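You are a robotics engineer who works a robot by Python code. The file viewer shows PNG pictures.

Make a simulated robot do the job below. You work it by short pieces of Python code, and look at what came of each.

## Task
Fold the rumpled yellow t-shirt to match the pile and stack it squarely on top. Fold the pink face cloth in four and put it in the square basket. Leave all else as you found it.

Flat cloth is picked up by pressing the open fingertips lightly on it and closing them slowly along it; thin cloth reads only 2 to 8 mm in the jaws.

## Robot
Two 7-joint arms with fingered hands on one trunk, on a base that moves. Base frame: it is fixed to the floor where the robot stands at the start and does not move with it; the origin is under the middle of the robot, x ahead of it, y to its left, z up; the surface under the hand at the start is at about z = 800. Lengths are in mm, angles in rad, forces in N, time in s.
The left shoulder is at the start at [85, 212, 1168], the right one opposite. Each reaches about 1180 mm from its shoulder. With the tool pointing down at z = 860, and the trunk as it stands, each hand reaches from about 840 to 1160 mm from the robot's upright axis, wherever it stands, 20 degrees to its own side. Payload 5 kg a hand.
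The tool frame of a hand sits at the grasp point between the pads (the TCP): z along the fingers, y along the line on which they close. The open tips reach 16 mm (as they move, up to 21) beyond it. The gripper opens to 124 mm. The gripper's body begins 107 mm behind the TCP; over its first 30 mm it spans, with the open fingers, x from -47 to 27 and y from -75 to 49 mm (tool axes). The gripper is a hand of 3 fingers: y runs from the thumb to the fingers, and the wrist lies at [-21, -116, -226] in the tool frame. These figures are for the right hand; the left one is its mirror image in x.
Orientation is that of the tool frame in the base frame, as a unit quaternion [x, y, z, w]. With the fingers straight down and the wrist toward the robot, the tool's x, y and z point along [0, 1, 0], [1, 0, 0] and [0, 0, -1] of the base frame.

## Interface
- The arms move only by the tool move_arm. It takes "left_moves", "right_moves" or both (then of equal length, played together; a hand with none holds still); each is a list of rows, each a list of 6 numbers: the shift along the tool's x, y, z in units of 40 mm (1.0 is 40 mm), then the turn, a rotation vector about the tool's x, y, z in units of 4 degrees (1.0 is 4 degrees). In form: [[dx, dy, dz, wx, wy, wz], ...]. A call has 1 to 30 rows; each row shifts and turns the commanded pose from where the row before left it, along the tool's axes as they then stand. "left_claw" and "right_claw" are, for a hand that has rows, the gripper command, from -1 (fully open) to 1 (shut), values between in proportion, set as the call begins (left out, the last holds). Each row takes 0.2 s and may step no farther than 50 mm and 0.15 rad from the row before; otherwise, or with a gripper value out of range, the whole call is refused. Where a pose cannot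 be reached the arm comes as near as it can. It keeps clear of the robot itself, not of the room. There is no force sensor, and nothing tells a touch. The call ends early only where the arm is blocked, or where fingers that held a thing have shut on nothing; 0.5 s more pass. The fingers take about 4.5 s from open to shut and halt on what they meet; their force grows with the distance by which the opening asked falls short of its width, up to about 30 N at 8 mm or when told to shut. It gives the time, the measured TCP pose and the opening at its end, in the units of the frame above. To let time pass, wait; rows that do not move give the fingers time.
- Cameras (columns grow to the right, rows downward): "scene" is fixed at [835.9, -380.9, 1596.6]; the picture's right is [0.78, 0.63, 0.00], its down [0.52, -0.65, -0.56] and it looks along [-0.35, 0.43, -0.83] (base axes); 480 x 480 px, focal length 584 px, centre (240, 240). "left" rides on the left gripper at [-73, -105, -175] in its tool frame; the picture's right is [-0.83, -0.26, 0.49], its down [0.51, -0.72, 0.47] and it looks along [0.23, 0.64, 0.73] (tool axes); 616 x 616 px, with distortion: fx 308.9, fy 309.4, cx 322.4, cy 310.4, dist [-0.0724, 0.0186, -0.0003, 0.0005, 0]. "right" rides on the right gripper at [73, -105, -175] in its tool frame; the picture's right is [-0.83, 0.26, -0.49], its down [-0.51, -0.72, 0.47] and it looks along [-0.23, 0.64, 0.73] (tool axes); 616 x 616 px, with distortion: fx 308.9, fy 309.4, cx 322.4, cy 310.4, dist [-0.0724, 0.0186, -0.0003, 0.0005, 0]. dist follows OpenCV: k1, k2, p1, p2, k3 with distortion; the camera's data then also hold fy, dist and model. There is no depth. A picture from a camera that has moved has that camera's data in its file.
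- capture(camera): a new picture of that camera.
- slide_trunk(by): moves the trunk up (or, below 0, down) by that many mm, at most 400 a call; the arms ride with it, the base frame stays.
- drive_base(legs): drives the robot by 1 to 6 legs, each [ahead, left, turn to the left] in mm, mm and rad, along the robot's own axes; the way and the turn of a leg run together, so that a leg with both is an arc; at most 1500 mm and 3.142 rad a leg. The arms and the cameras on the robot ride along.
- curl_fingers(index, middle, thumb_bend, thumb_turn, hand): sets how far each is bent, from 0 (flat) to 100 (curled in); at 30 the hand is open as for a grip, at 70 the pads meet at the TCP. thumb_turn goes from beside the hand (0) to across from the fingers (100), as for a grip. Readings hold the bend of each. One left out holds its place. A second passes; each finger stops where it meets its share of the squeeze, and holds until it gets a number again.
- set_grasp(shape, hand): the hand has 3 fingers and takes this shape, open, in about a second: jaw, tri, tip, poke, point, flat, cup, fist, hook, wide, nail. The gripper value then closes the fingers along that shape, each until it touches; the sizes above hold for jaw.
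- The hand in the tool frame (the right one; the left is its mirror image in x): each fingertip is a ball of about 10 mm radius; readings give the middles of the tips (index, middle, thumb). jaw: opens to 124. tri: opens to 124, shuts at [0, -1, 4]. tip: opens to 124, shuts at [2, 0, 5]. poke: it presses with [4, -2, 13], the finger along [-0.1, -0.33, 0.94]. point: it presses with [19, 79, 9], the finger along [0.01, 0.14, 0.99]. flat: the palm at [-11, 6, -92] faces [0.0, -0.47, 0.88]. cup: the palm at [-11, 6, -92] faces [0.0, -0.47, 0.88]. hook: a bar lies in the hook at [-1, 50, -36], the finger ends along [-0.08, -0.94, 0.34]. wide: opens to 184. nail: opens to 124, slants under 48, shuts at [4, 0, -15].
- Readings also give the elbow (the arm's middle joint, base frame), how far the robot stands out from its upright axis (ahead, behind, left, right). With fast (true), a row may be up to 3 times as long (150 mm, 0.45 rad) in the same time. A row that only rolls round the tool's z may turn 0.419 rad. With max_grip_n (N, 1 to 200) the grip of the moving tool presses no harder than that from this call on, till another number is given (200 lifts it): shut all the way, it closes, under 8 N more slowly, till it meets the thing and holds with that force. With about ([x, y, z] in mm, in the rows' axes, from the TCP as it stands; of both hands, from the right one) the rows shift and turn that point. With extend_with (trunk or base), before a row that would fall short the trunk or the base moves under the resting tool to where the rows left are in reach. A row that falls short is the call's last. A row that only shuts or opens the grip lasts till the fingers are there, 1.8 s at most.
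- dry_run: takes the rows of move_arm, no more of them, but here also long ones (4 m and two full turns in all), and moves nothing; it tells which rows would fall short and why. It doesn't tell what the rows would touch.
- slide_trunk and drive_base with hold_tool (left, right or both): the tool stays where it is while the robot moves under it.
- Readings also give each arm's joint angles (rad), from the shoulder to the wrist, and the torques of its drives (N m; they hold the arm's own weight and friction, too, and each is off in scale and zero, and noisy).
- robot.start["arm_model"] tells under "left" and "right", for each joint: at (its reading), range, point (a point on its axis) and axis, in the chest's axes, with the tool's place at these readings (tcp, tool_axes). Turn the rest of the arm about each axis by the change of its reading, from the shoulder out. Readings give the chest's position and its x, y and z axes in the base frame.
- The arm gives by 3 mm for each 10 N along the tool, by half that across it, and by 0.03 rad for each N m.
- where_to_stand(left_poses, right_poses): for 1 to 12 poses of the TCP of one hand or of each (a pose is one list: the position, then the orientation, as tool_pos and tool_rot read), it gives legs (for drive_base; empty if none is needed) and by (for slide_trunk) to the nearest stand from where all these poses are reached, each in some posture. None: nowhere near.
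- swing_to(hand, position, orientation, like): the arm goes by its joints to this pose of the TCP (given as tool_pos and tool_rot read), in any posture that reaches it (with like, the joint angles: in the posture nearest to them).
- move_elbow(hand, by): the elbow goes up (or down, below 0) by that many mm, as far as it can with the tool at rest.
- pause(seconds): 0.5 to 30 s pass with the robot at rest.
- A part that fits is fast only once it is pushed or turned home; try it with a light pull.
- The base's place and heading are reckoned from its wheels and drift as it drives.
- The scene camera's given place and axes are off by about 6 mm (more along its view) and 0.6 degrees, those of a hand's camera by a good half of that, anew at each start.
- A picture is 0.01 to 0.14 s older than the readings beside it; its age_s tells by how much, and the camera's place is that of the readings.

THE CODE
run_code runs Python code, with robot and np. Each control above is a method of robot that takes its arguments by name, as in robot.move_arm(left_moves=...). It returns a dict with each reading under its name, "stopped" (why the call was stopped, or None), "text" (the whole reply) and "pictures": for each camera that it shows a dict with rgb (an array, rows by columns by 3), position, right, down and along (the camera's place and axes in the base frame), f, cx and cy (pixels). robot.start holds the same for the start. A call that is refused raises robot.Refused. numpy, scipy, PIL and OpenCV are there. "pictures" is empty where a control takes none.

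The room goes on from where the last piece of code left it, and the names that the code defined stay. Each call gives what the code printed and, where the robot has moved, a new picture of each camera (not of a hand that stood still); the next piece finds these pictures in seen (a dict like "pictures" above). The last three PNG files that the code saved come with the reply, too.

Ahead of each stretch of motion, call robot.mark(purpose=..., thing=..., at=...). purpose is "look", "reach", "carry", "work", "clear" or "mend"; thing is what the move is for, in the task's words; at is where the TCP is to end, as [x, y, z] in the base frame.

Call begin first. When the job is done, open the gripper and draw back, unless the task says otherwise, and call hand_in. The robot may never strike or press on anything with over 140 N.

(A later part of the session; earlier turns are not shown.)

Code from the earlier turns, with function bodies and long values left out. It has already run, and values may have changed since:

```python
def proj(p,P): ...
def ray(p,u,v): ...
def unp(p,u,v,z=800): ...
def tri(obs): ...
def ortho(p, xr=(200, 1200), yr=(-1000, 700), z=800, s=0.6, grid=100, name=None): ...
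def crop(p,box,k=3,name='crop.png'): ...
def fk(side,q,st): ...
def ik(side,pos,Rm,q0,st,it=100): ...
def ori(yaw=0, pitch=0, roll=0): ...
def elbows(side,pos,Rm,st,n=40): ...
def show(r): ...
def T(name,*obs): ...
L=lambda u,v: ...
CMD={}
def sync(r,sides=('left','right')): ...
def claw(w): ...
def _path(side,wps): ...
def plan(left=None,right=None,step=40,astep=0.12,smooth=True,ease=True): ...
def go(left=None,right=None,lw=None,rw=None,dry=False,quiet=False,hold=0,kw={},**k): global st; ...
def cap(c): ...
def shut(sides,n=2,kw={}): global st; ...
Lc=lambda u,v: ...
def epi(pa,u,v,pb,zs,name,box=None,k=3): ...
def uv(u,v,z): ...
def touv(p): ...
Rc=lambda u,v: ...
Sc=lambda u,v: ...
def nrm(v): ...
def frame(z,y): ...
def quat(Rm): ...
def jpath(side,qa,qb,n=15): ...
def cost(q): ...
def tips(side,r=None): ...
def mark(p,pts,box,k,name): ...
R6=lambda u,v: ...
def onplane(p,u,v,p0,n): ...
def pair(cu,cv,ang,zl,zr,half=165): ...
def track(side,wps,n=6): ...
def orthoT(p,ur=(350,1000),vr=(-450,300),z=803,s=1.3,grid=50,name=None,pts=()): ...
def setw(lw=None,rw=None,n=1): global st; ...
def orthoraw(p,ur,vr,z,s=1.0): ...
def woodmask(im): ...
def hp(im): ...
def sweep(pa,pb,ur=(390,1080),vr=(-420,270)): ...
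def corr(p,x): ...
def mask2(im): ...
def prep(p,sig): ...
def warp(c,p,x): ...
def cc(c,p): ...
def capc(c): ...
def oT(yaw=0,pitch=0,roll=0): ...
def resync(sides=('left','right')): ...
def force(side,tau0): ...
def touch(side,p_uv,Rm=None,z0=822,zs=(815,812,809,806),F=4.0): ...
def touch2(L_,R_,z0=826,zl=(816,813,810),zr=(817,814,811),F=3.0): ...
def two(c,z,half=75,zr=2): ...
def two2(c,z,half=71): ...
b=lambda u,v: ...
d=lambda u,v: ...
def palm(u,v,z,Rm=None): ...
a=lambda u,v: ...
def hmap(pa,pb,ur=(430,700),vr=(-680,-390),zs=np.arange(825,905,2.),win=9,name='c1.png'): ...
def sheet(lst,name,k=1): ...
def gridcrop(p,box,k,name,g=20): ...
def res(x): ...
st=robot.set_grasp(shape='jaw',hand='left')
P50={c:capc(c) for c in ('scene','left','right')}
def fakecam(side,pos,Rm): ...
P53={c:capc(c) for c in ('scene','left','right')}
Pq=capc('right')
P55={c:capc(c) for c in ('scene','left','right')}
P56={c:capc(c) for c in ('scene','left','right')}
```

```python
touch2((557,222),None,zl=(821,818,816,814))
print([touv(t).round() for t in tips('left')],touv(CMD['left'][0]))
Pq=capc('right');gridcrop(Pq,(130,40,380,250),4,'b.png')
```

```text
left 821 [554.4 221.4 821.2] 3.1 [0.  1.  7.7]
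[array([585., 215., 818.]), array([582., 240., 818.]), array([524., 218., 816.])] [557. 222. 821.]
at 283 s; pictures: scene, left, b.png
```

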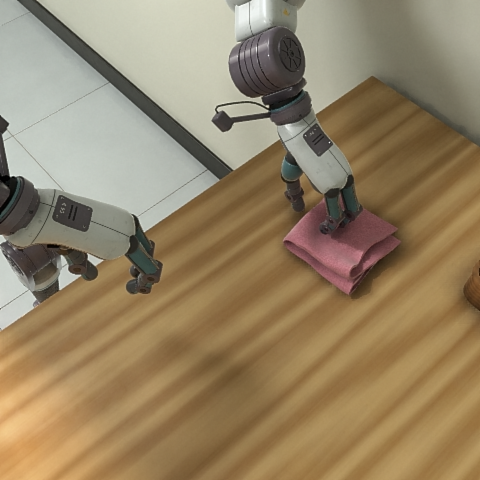

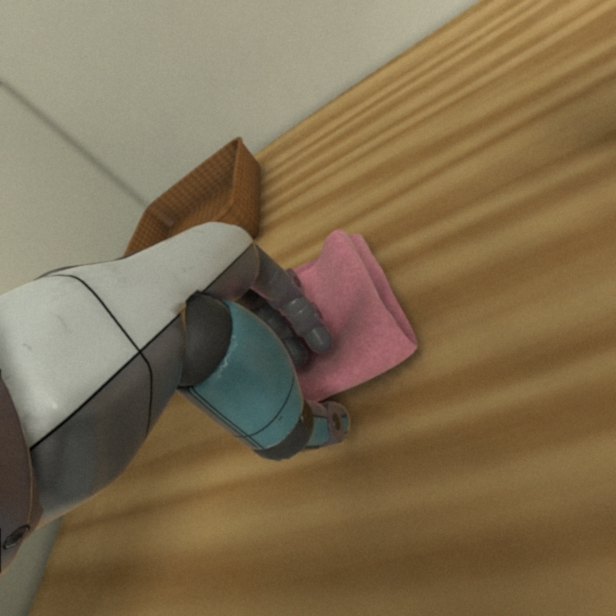

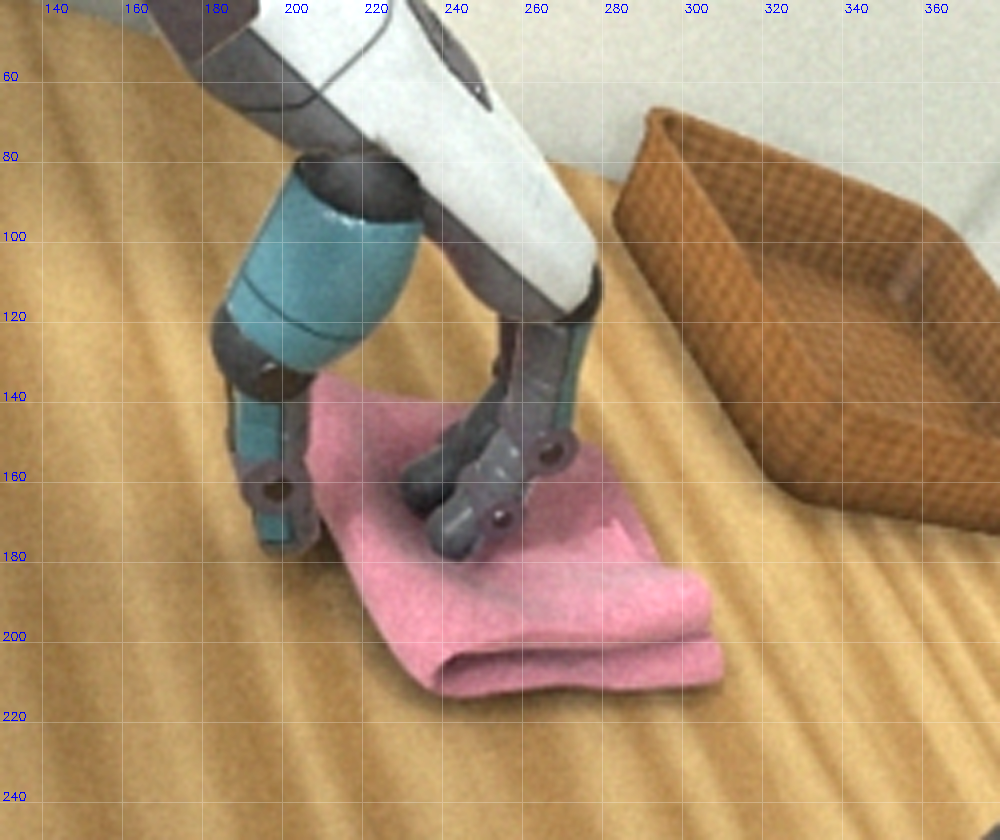

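```python
go(left=[(uv(557,222,818),oT(6,8))],lw=0,hold=9,quiet=True)
print(st['left_gripper_width'],st['left_fingertips'],touv(st['left_tool_pos']).round(1))
Pq=capc('right');gridcrop(Pq,(130,40,380,250),4,'c.png')
robot.mark(purpose='carry',thing='pink face cloth',at=[float(x) for x in uv(866,400,828)])
go(left=[(uv(562,223,845),oT(6,8)),(uv(590,226,895),oT(6,10))],step=15)
P57={c:capc(c) for c in ('scene','left','right')}
gridcrop(P57['right'],(130,20,380,250),4,'b.png')
print(st['left_gripper_width'],st['left_fingertips'])
```

```text
9.6 [[-8.7, 20.6, 5.5], [15.4, 23.1, 3.5], [-0.8, -6.3, 2.5]] [554.6 221.2 819.2]
left err [-2.3 -0.3 -2.8] [-0.3  0.4  0.3]
left pos [615.3, 132.8, 892.2] z [ 0.17 -0.01 -0.99] y [ 0.99 -0.04  0.17] w 8.9 elb [170.1, 447.9, 1262.0] q [ 1.33  1.48 -1.44  2.12  0.42 -0.78  1.31]
right pos [467.5, -183.5, 928.9] z [ 0.  0. -1.] y [0.84 0.55 0.  ] w 40.3 elb [300.1, -695.9, 1092.8] q [ 1.41  0.54 -1.41  2.22  0.65 -1.32  0.89]
stopped None clock 287.0 chest [-22.9, -215.2, 1310.3] base [-58.8, -209.9, -0.151]
8.9 [[-8.2, 19.8, 3.2], [14.6, 21.2, 4.2], [-0.1, -3.3, 3.1]]
at 287 s; pictures: scene, left, c.png, b.png
```

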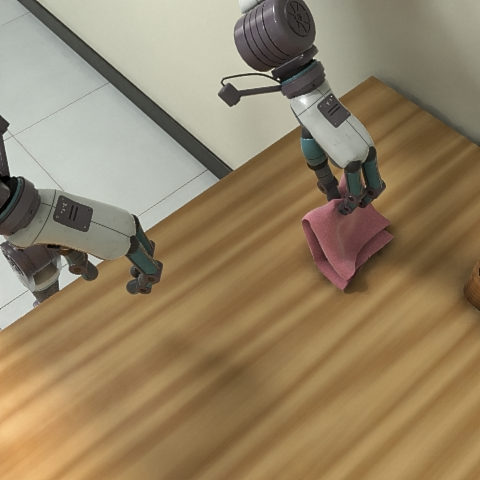

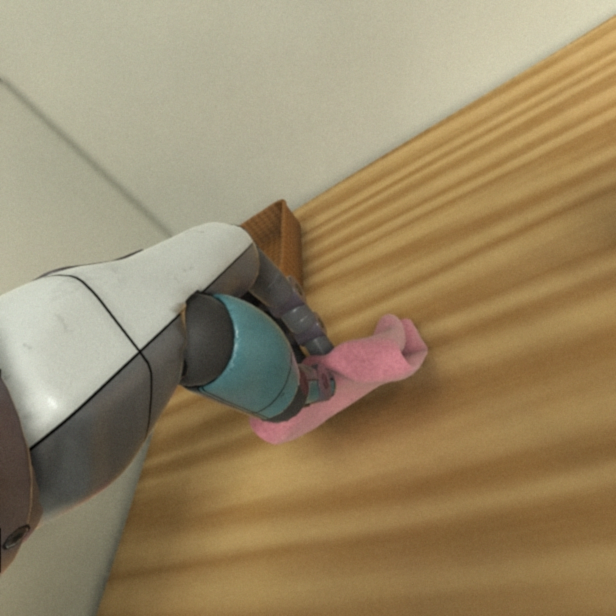

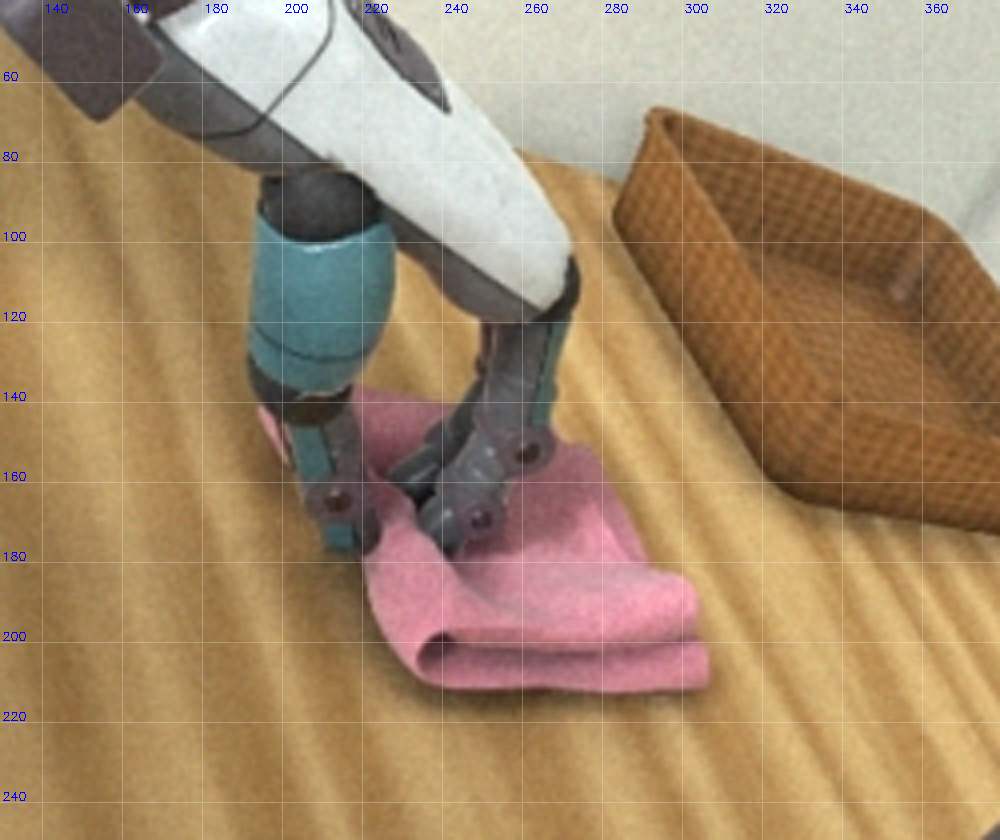

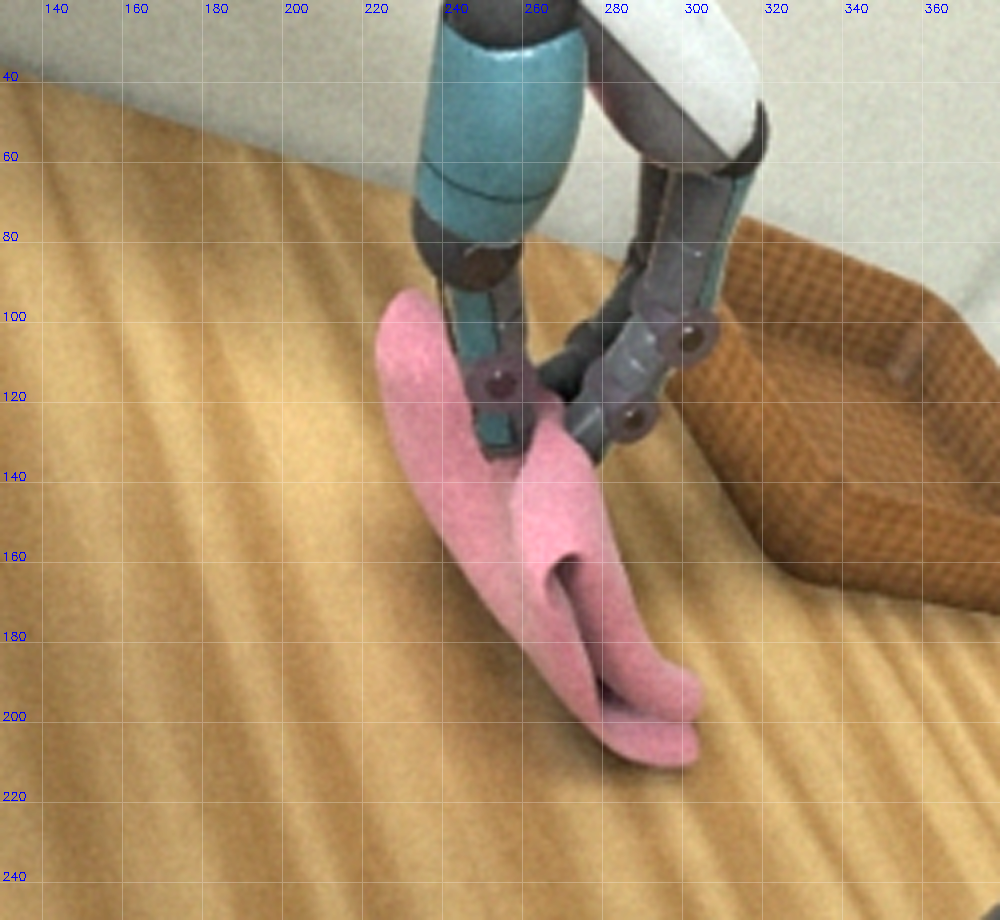

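```python
Lw=[(uv(630,232,965),oT(6,14)),(uv(700,275,1018),oT(4,18)),(uv(850,380,1022),oT(1,23)),(uv(945,402,1000),oT(0,26))]
track('left',Lw+[(uv(965,402,945),oT(0,26)),(uv(915,402,885),oT(0,16)),(uv(868,402,832),oT(0,3))])
go(left=Lw+[(uv(965,402,945),oT(0,26)),(uv(915,402,885),oT(0,16)),(uv(868,402,832),oT(0,3))],dry=True)
```

```text
left 0 [ 1.42  1.48 -1.37  2.11  0.52 -0.8   1.21] elbow [ 102.  469. 1270.] wrist [ 462.  236. 1156.]
left 1 [ 1.5   1.44 -1.33  1.95  0.67 -0.7   1.  ] elbow [ 121.  465. 1270.] wrist [ 519.  284. 1197.]
left 2 [ 1.6   1.22 -1.37  1.39  1.1  -0.42  0.44] elbow [ 218.  433. 1246.] wrist [ 655.  398. 1184.]
left 3 [ 1.62  1.   -1.37  0.98  1.53 -0.32 -0.07] elbow [ 307.  378. 1221.] wrist [ 742.  423. 1152.]
left 4 [ 1.54  0.9  -1.29  0.82  1.71 -0.29 -0.33] elbow [ 335.  347. 1186.] wrist [ 762.  423. 1097.]
left 5 [ 1.53  0.94 -1.39  0.88  1.62 -0.39 -0.17] elbow [ 319.  360. 1188.] wrist [ 741.  423. 1070.]
left 6 [ 1.54  0.93 -1.45  0.85  1.61 -0.57 -0.13] elbow [ 324.  356. 1185.] wrist [ 740.  423. 1051.]
18 rows: every row is in reach
left fingertips at the last pose, as now bent (base frame): [[935.0, 255.0, 825.0], [939.0, 278.0, 825.0], [912.0, 267.0, 825.0]]
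at 287 s; pictures: scene
```

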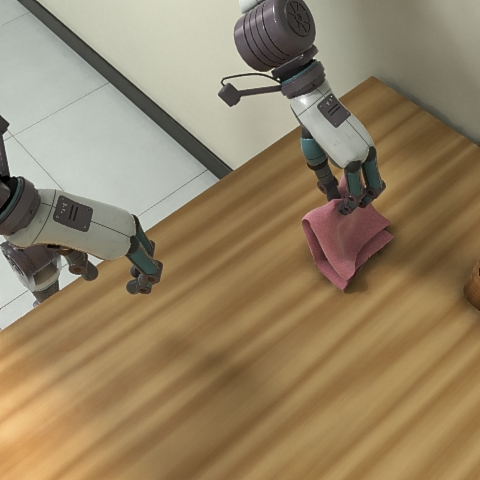

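```python
go(left=Lw,step=26)
P58={c:capc(c) for c in ('scene','left','right')}
gridcrop(P58['right'],(260,0,480,200),5,'b.png')
gridcrop(P58['left'],(160,240,480,560),3,'a.png')
print(st['left_gripper_width'],[touv(t).round() for t in tips('left')],touv(P58['left']['position']).round())
```

```text
left err [-3.3  2.7 -3.9] [-0.4  0.   0.2]
left pos [992.1, 255.4, 996.1] z [ 0.43 -0.07 -0.9 ] y [ 0.89 -0.13  0.44] w 8.9 elb [359.9, 329.1, 1227.0] q [ 1.65  1.01 -1.44  0.99  1.58 -0.3  -0.07]
right pos [467.0, -183.5, 929.0] z [ 0.  0. -1.] y [0.84 0.55 0.  ] w 40.3 elb [300.0, -696.1, 1093.9] q [ 1.41  0.54 -1.41  2.22  0.65 -1.32  0.89]
stopped None clock 291.4 chest [-23.6, -215.2, 1310.6] base [-58.9, -209.9, -0.151]
8.9 [array([ 961.,  397., 1001.]), array([ 962.,  419., 1002.]), array([940., 405., 993.])] [ 767.  328. 1109.]
at 291 s; pictures: scene, left, b.png, a.png
```

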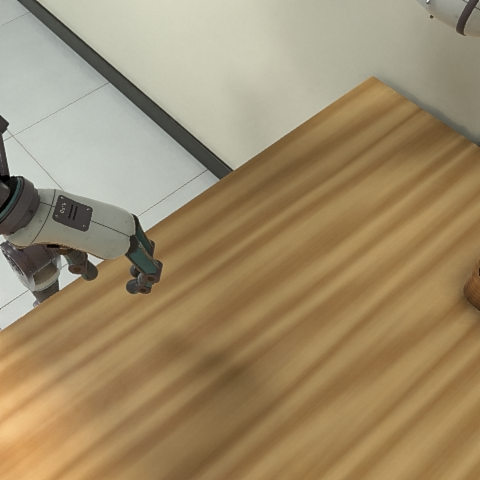

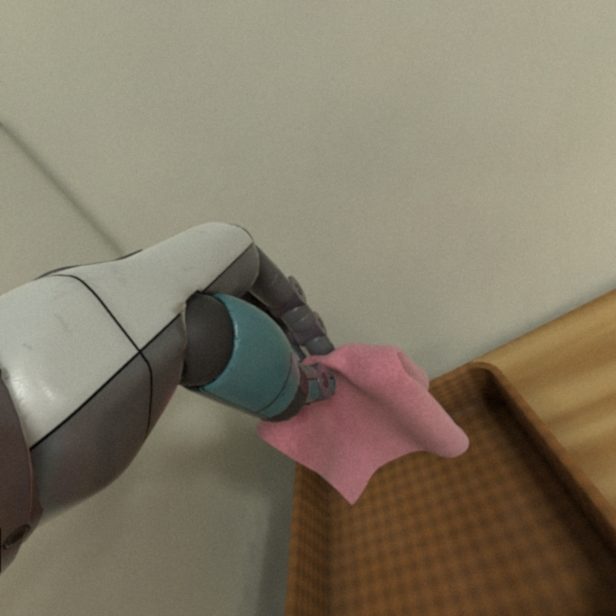

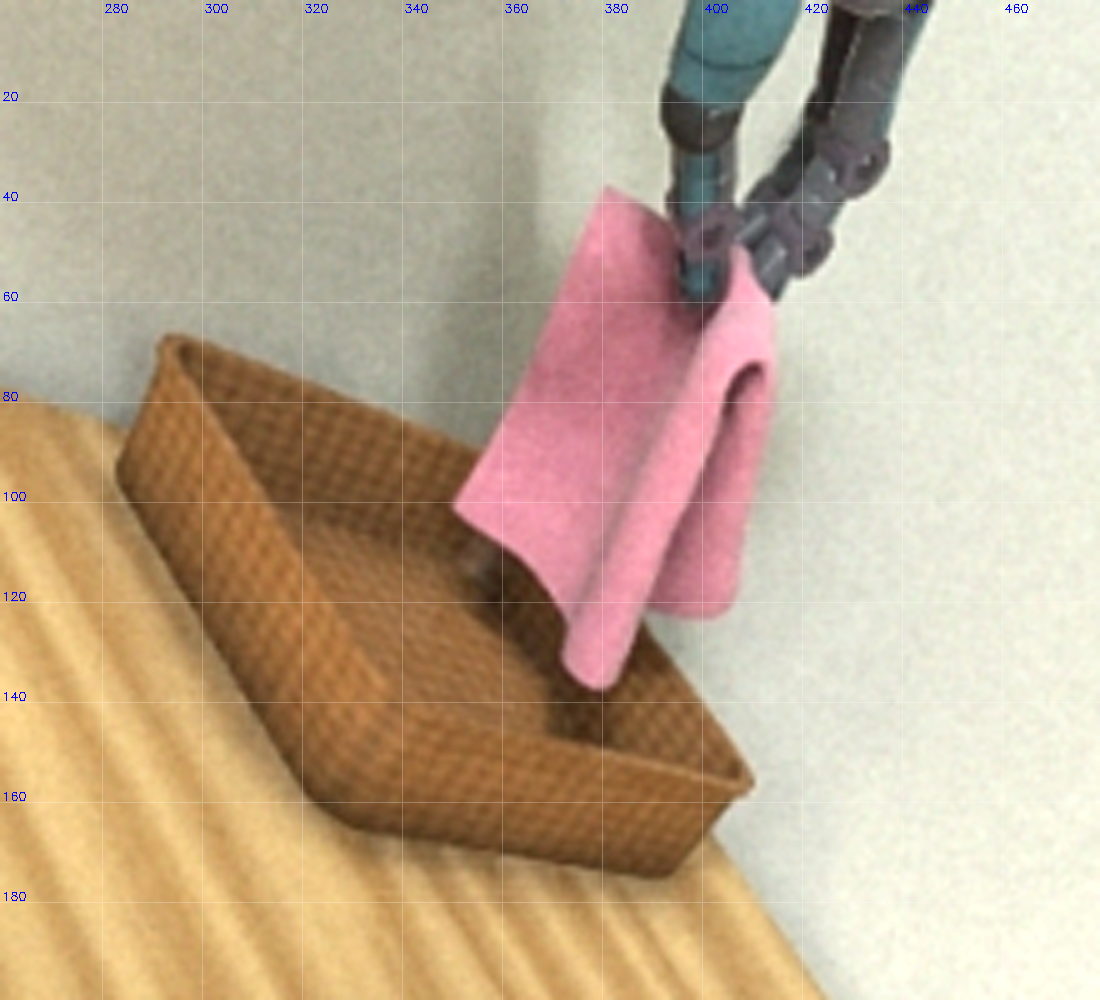

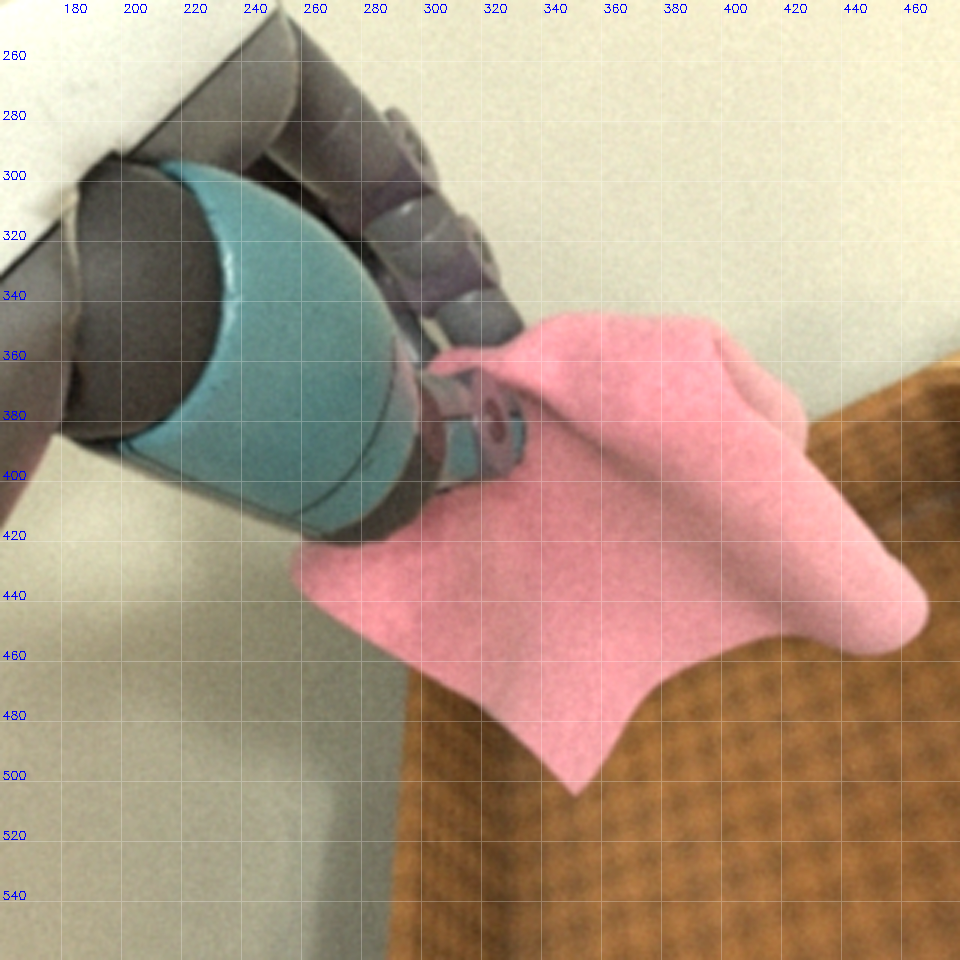

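```python
pl,pr=P58['left'],P58['right']
# offset between the two hands' frames, from the thumb tip
print('thumb in right cam',proj(pr,tips('left')[2]).round())
for nm,a,b in (('bottom-left',(351,504),(350,101)),('bottom-right',(455,447),(379,134)),('spine-left',(259,430),(381,39)),('top-right',(424,388),(400,120)),('thumbtip',(327,388),(399,58))):
    X,e=tri([(pl,*a),(pr,*b)]);print(nm,touv(X).round(),e)
for px in [(495,366),(470,368),(540,425),(610,530),(295,480),(290,600)]: print(px,touv(unp(pl,*px,861)).round())
for px in [(470,412),(330,520),(335,600),(560,560)]: print(px,touv(unp(pl,*px,804)).round())
```

```text
thumb in right cam [401.  54.]
bottom-left [940. 460. 851.] [0.5, 0.5]
bottom-right [955. 348. 853.] [3.9, 3.9]
spine-left [928. 461. 985.] [0.7, 0.7]
top-right [990. 348. 897.] [2.1, 2.1]
thumbtip [937. 401. 985.] [0.4, 0.4]
(495, 366) [1010.  280.  861.]
(470, 368) [1022.  301.  861.]
(540, 425) [934. 282. 861.]
(610, 530) [858. 289. 861.]
(295, 480) [983. 521. 861.]
(290, 600) [875. 518. 861.]
(470, 412) [1020.  323.  804.]
(330, 520) [963. 512. 804.]
(335, 600) [889. 510. 804.]
(560, 560) [871. 321. 804.]
at 291 s; pictures: none, as the robot has not moved
```

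```python
Lw=[(uv(965,399,972),oT(0,30)),(uv(990,399,958),oT(0,33)),(uv(986,399,949),oT(0,32)),(uv(958,399,941),oT(0,29)),(uv(922,399,916),oT(0,22))]
r=robot.dry_run(left_moves=plan(Lw,None,step=14)['left'][0]);print(r['text'])
if 'every row' in r['text']:
    go(left=Lw,step=14)
    P59={c:capc(c) for c in ('scene','left','right')}
    gridcrop(P59['right'],(260,0,480,200),5,'b.png')
    gridcrop(P59['left'],(160,200,520,560),3,'a.png')
```

```text
every row is in reach
left fingertips at the last pose, as now bent (base frame): [[988.0, 246.0, 915.0], [992.0, 267.0, 916.0], [967.0, 256.0, 909.0]]
left err [-2.8  2.  -4.2] [-0.1 -0.1  0.5]
left pos [969.4, 255.3, 911.8] z [ 0.37 -0.06 -0.93] y [ 0.92 -0.13  0.38] w 8.6 elb [359.2, 325.1, 1206.1] q [ 1.58  0.99 -1.51  0.97  1.59 -0.24 -0.05]
right pos [467.4, -183.5, 928.7] z [-0.  0. -1.] y [ 0.84  0.55 -0.  ] w 40.3 elb [300.0, -697.0, 1094.1] q [ 1.41  0.54 -1.41  2.22  0.65 -1.32  0.89]
stopped None clock 294.7 chest [-23.0, -214.9, 1310.6] base [-58.8, -209.9, -0.151]
at 295 s; pictures: scene, left, b.png, a.png
```

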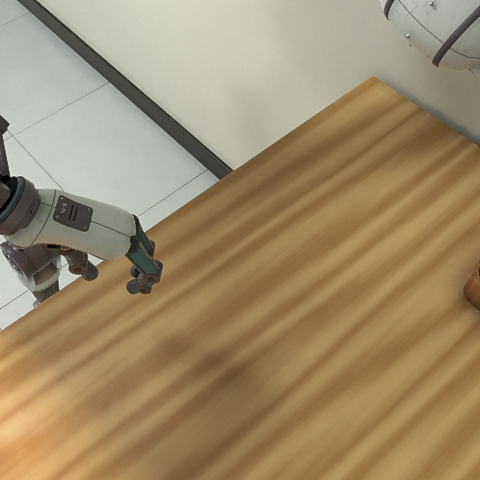

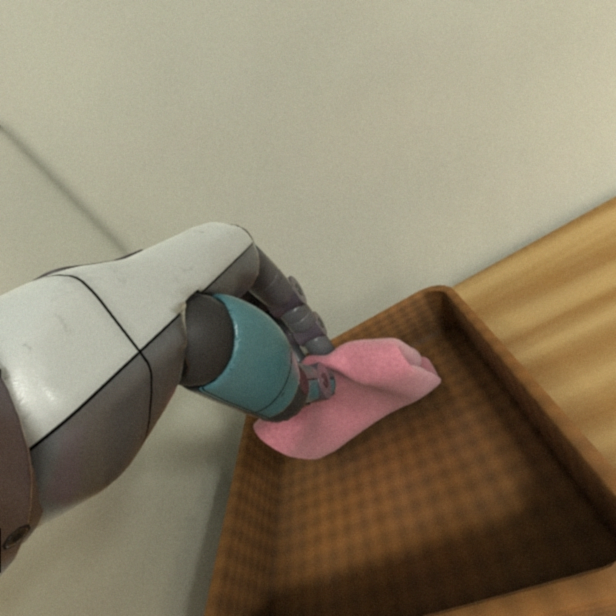

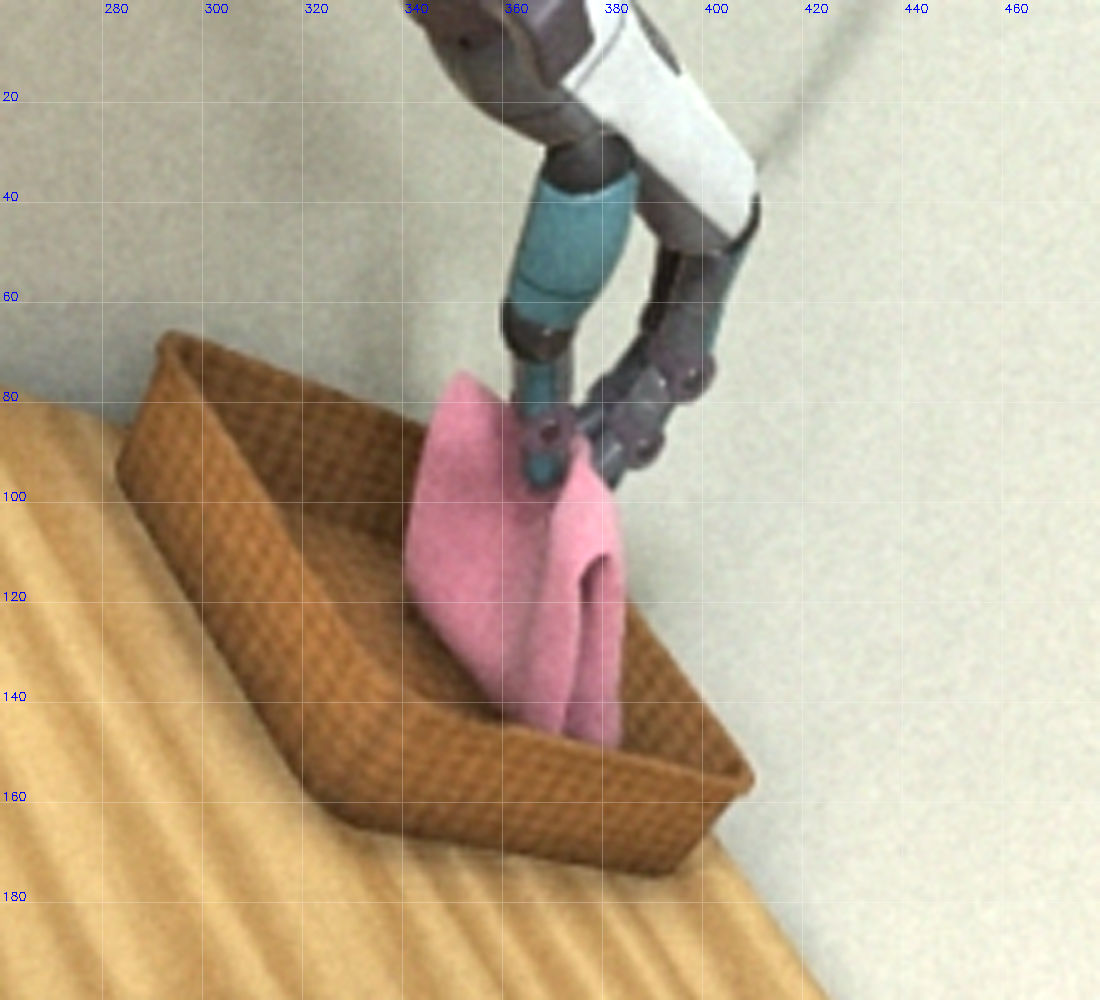

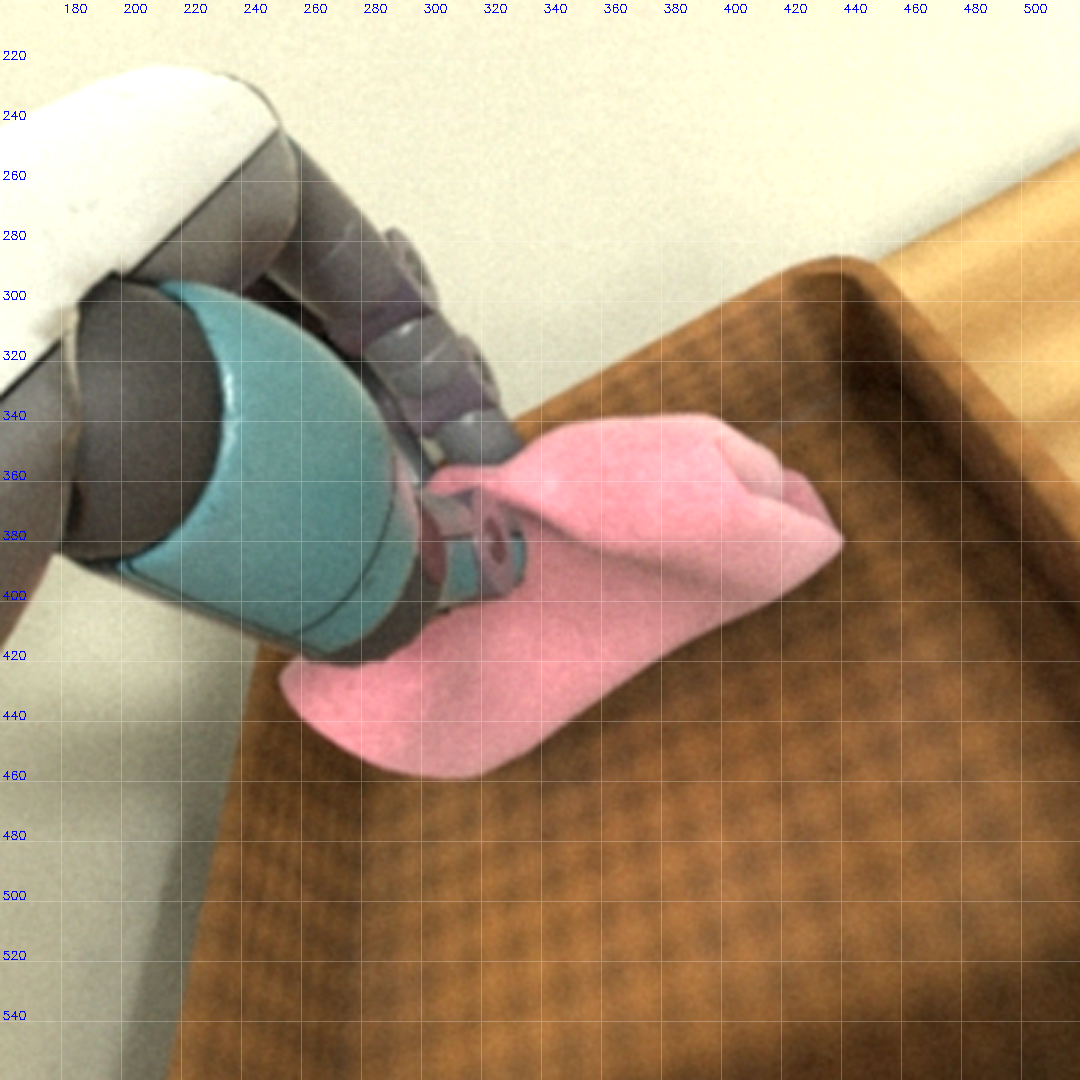

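```python
go(left=[(uv(888,399,880),oT(0,12)),(uv(866,399,850),oT(0,5)),(uv(860,399,834),oT(0,2))],step=14)
P60={c:capc(c) for c in ('scene','left','right')}
gridcrop(P60['right'],(260,0,480,200),5,'b.png')
orthoT(P60['left'],ur=(740,1090),vr=(230,580),z=812,s=2.4,name='a.png')
print([touv(t).round() for t in tips('left')])
```

```text
left err [-3.6  1.4 -3.6] [-0.3  0.1  0.2]
left pos [907.3, 264.1, 830.4] z [ 0.03 -0.01 -1.  ] y [ 0.99 -0.15  0.03] w 8.6 elb [371.0, 310.9, 1198.9] q [ 1.59  0.95 -1.57  0.9   1.65 -0.55 -0.09]
right pos [467.2, -183.5, 928.6] z [-0.  0. -1.] y [ 0.84  0.55 -0.  ] w 40.3 elb [300.0, -695.9, 1093.0] q [ 1.41  0.54 -1.41  2.22  0.65 -1.32  0.89]
stopped None clock 297.1 chest [-23.0, -215.3, 1309.7] base [-58.9, -209.9, -0.151]
[array([875., 393., 827.]), array([874., 415., 828.]), array([852., 400., 828.])]
at 297 s; pictures: scene, left, b.png, a.png
```

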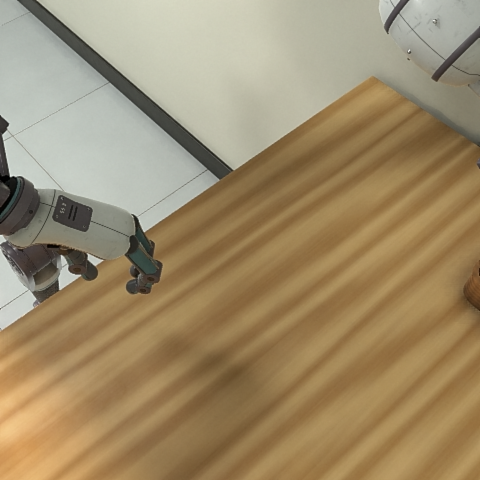

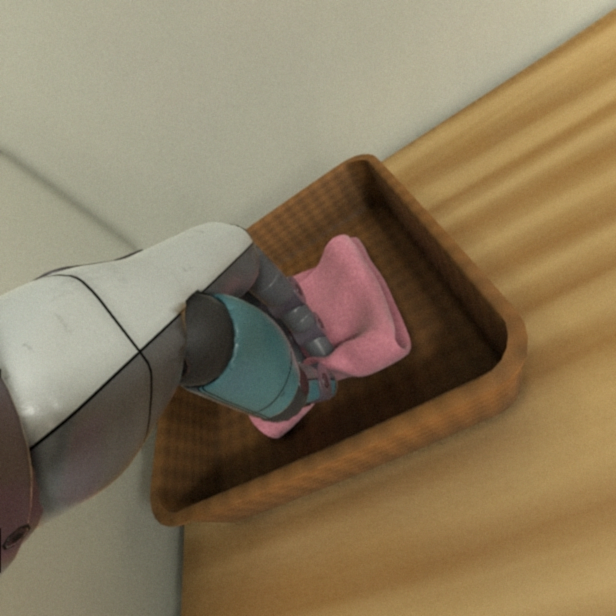

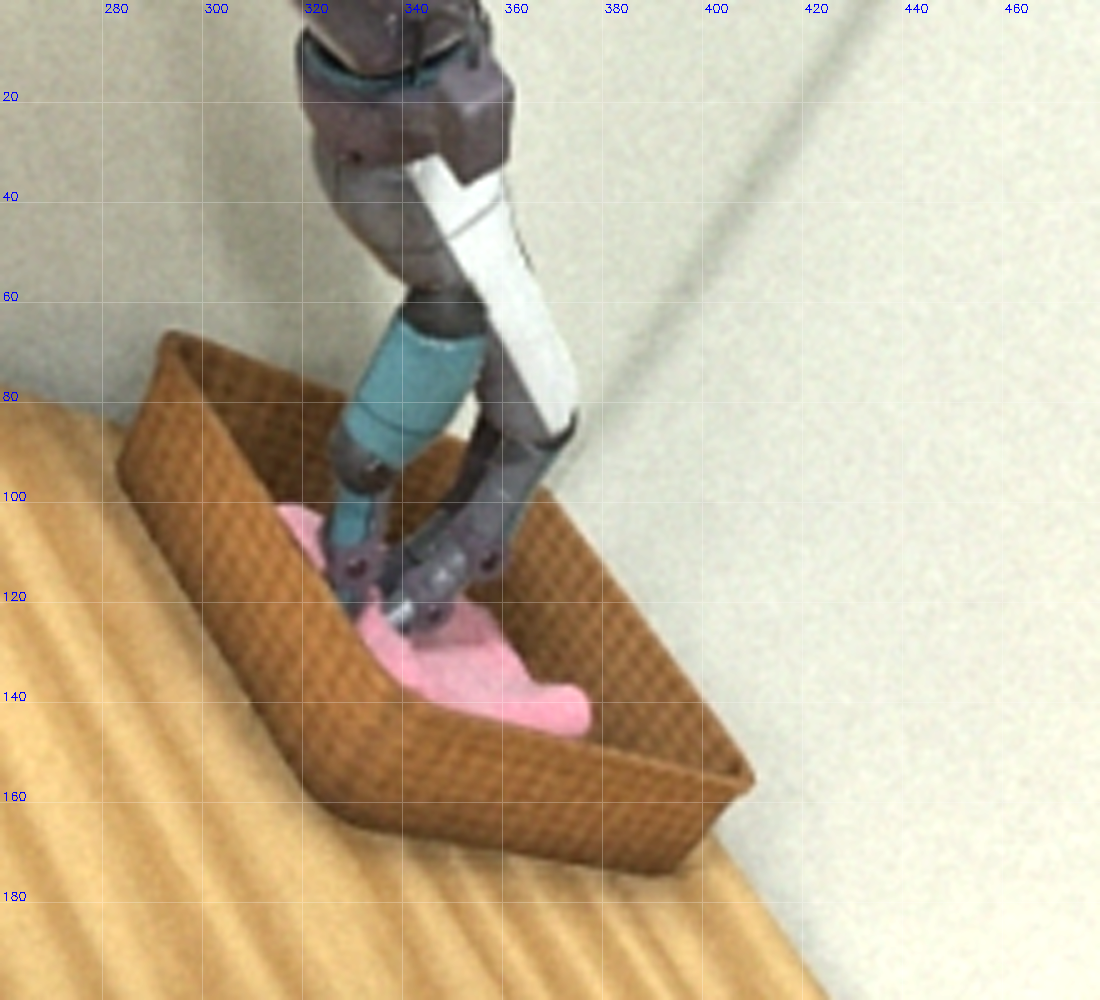

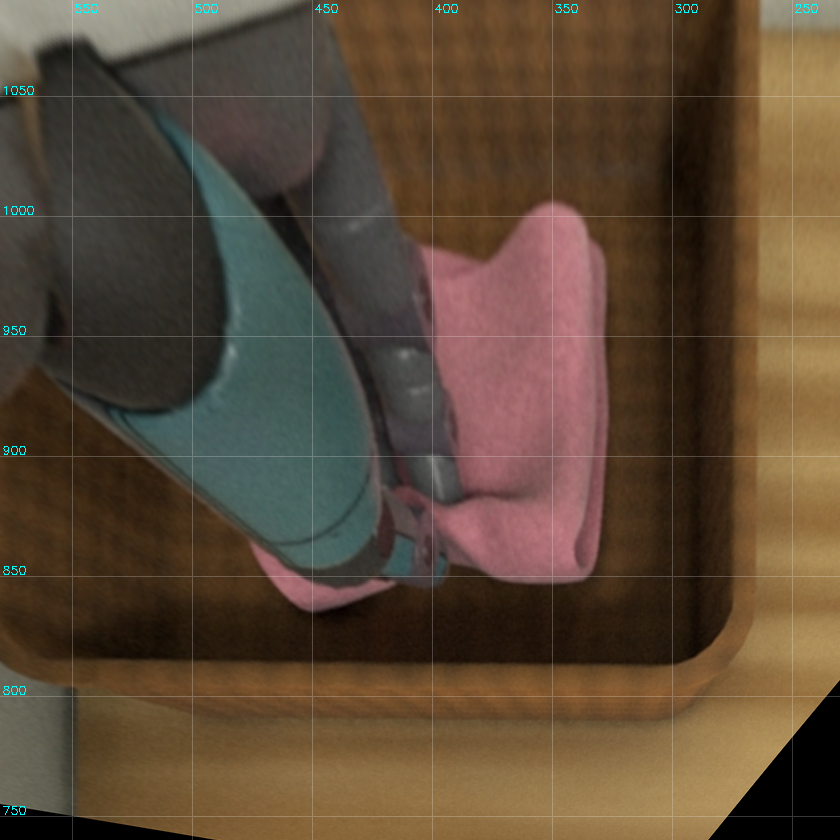

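```python
robot.mark(purpose='clear',thing='pink face cloth',at=[float(x) for x in uv(640,370,1000)])
setw(lw=32)
go(left=[(uv(861,399,865),oT(0,2)),(uv(858,399,925),oT(0,0))],step=20,quiet=True)
P61={c:capc(c) for c in ('left','right')}
orthoT(P61['left'],ur=(740,1090),vr=(230,580),z=812,s=2.4,name='a.png')
gridcrop(P61['right'],(260,0,480,200),5,'b.png')
P50['left']=P61['left']
for yaw,pit in ((0,-10),(10,-10),(15,-15),(20,-15)):
    pc=fakecam('left',uv(660,350,1000),oT(yaw,pit))
    print(yaw,pit,[proj(pc,uv(*x)).round() for x in [(845,330,812),(845,475,812),(985,475,812),(985,330,812)]])
```

```text
0 -10 [array([343., 279.]), array([267., 326.]), array([248., 264.]), array([313., 219.])]
10 -10 [array([363., 271.]), array([280., 306.]), array([271., 240.]), array([343., 204.])]
15 -15 [array([366., 255.]), array([279., 285.]), array([272., 214.]), array([349., 180.])]
20 -15 [array([377., 253.]), array([288., 276.]), array([286., 203.]), array([366., 175.])]
at 300 s; pictures: scene, left, a.png, b.png
```

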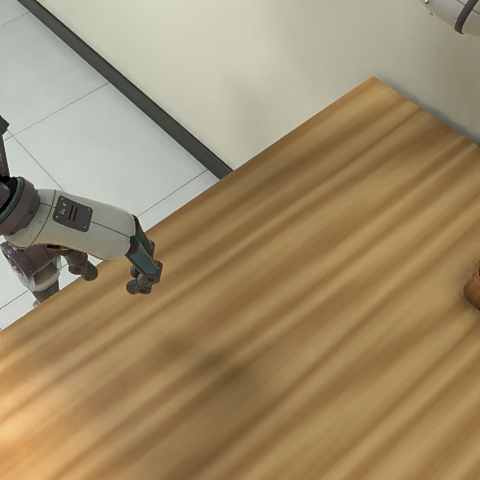

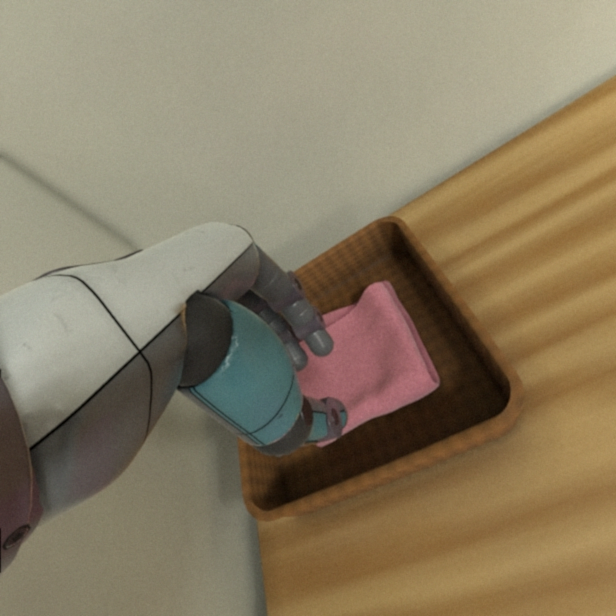

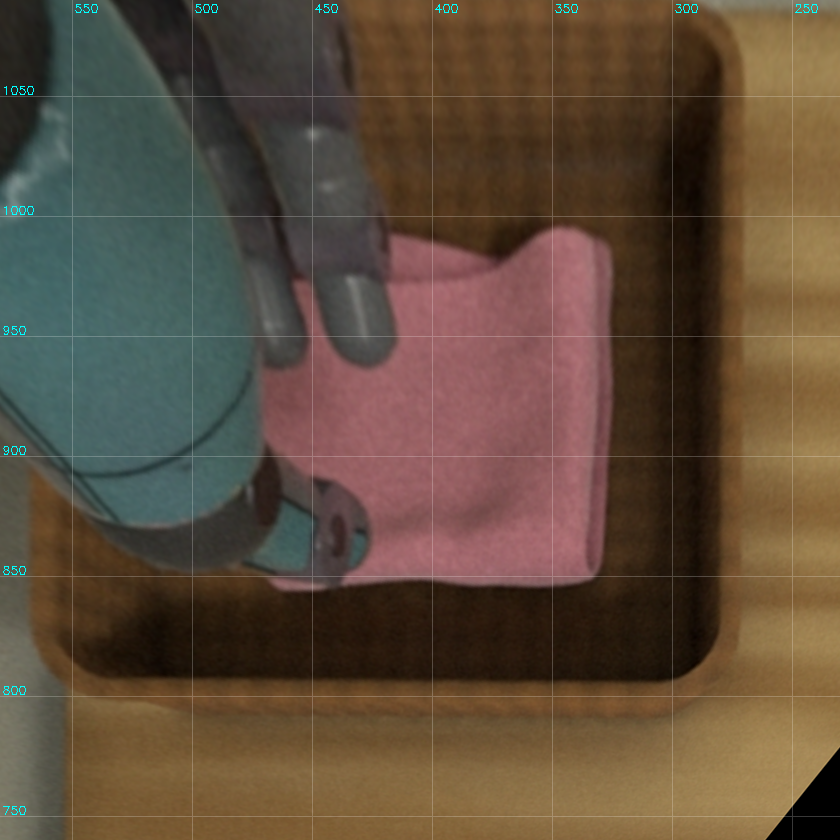

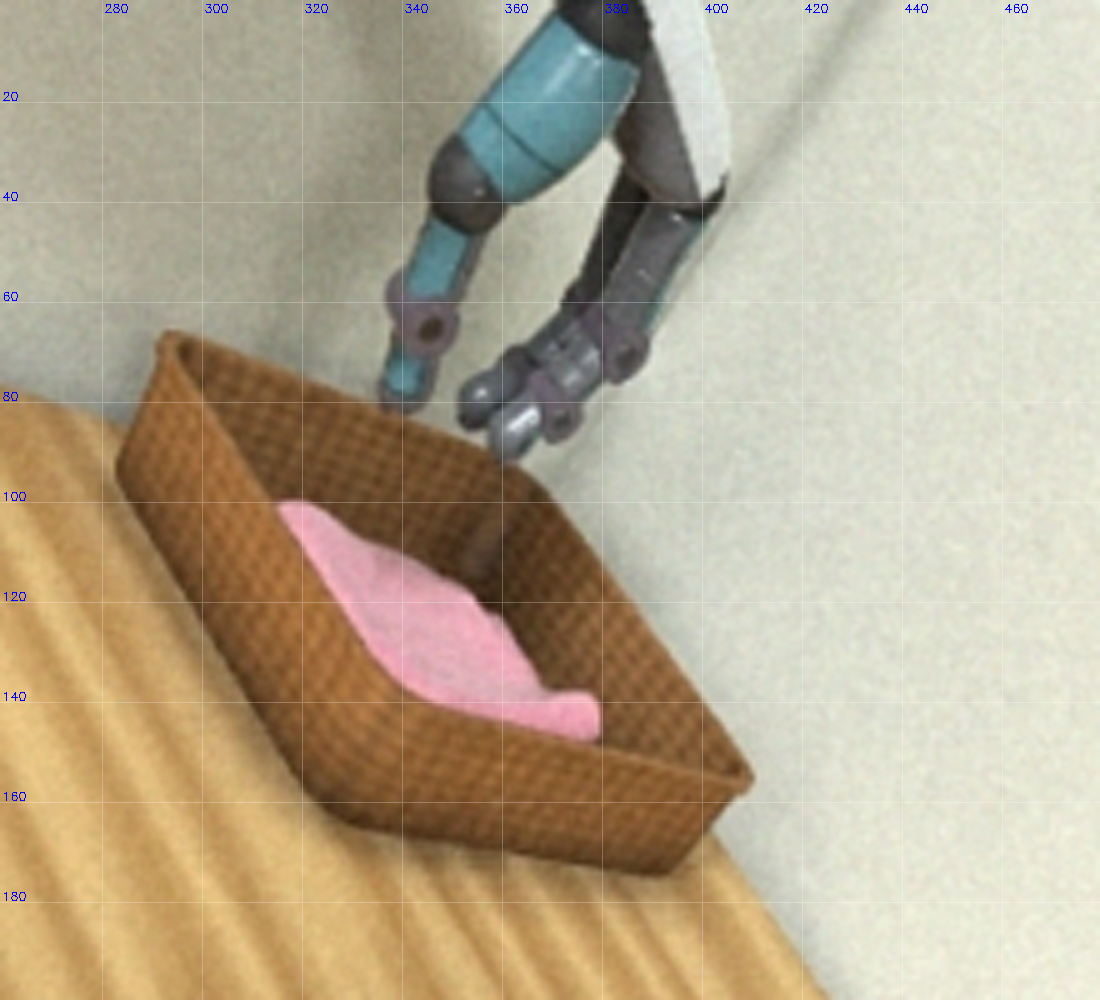

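```python
Lw=[(uv(780,385,975),oT(8,-6)),(uv(660,350,1000),oT(20,-15))]
track('left',Lw)
go(left=Lw,right=[uv(485,-110,945),uv(480,-110,960)],lw=124,rw=124,step=30)
P62={c:capc(c) for c in ('scene','left','right')}
orthoT(P62['left'],ur=(740,1090),vr=(230,580),z=812,s=2.4,name='a.png')
gridcrop(P62['left'],(220,110,440,340),4,'b.png')
print(st['left_gripper_width'],st['right_gripper_width'])
```

```text
left 0 [ 1.84  1.17 -1.64  1.31  1.39 -0.9   0.36] elbow [ 249.  421. 1280.] wrist [ 686.  393. 1211.]
left 1 [ 1.91  1.34 -1.65  1.65  1.3  -1.17  0.73] elbow [ 174.  453. 1296.] wrist [ 602.  352. 1248.]
left err [-3.   1.2 -3.4] [0.  0.  0.3]
right err [-0.2 -0.2 -1.1] [0.1 0.1 0.2]
left pos [702.8, 246.1, 996.6] z [-0.25 -0.05 -0.97] y [ 0.95  0.19 -0.26] w 117.8 elb [238.1, 422.1, 1296.0] q [ 1.91  1.35 -1.66  1.66  1.3  -1.16  0.74]
right pos [457.3, -182.3, 958.9] z [-0.  0. -1.] y [ 0.84  0.55 -0.  ] w 115.8 elb [307.9, -695.0, 1104.1] q [ 1.44  0.53 -1.38  2.26  0.69 -1.38  0.91]
stopped None clock 302.1 chest [-23.0, -215.3, 1310.2] base [-58.8, -209.9, -0.151]
117.8 115.8
at 302 s; pictures: scene, right, left, a.png, b.png
```

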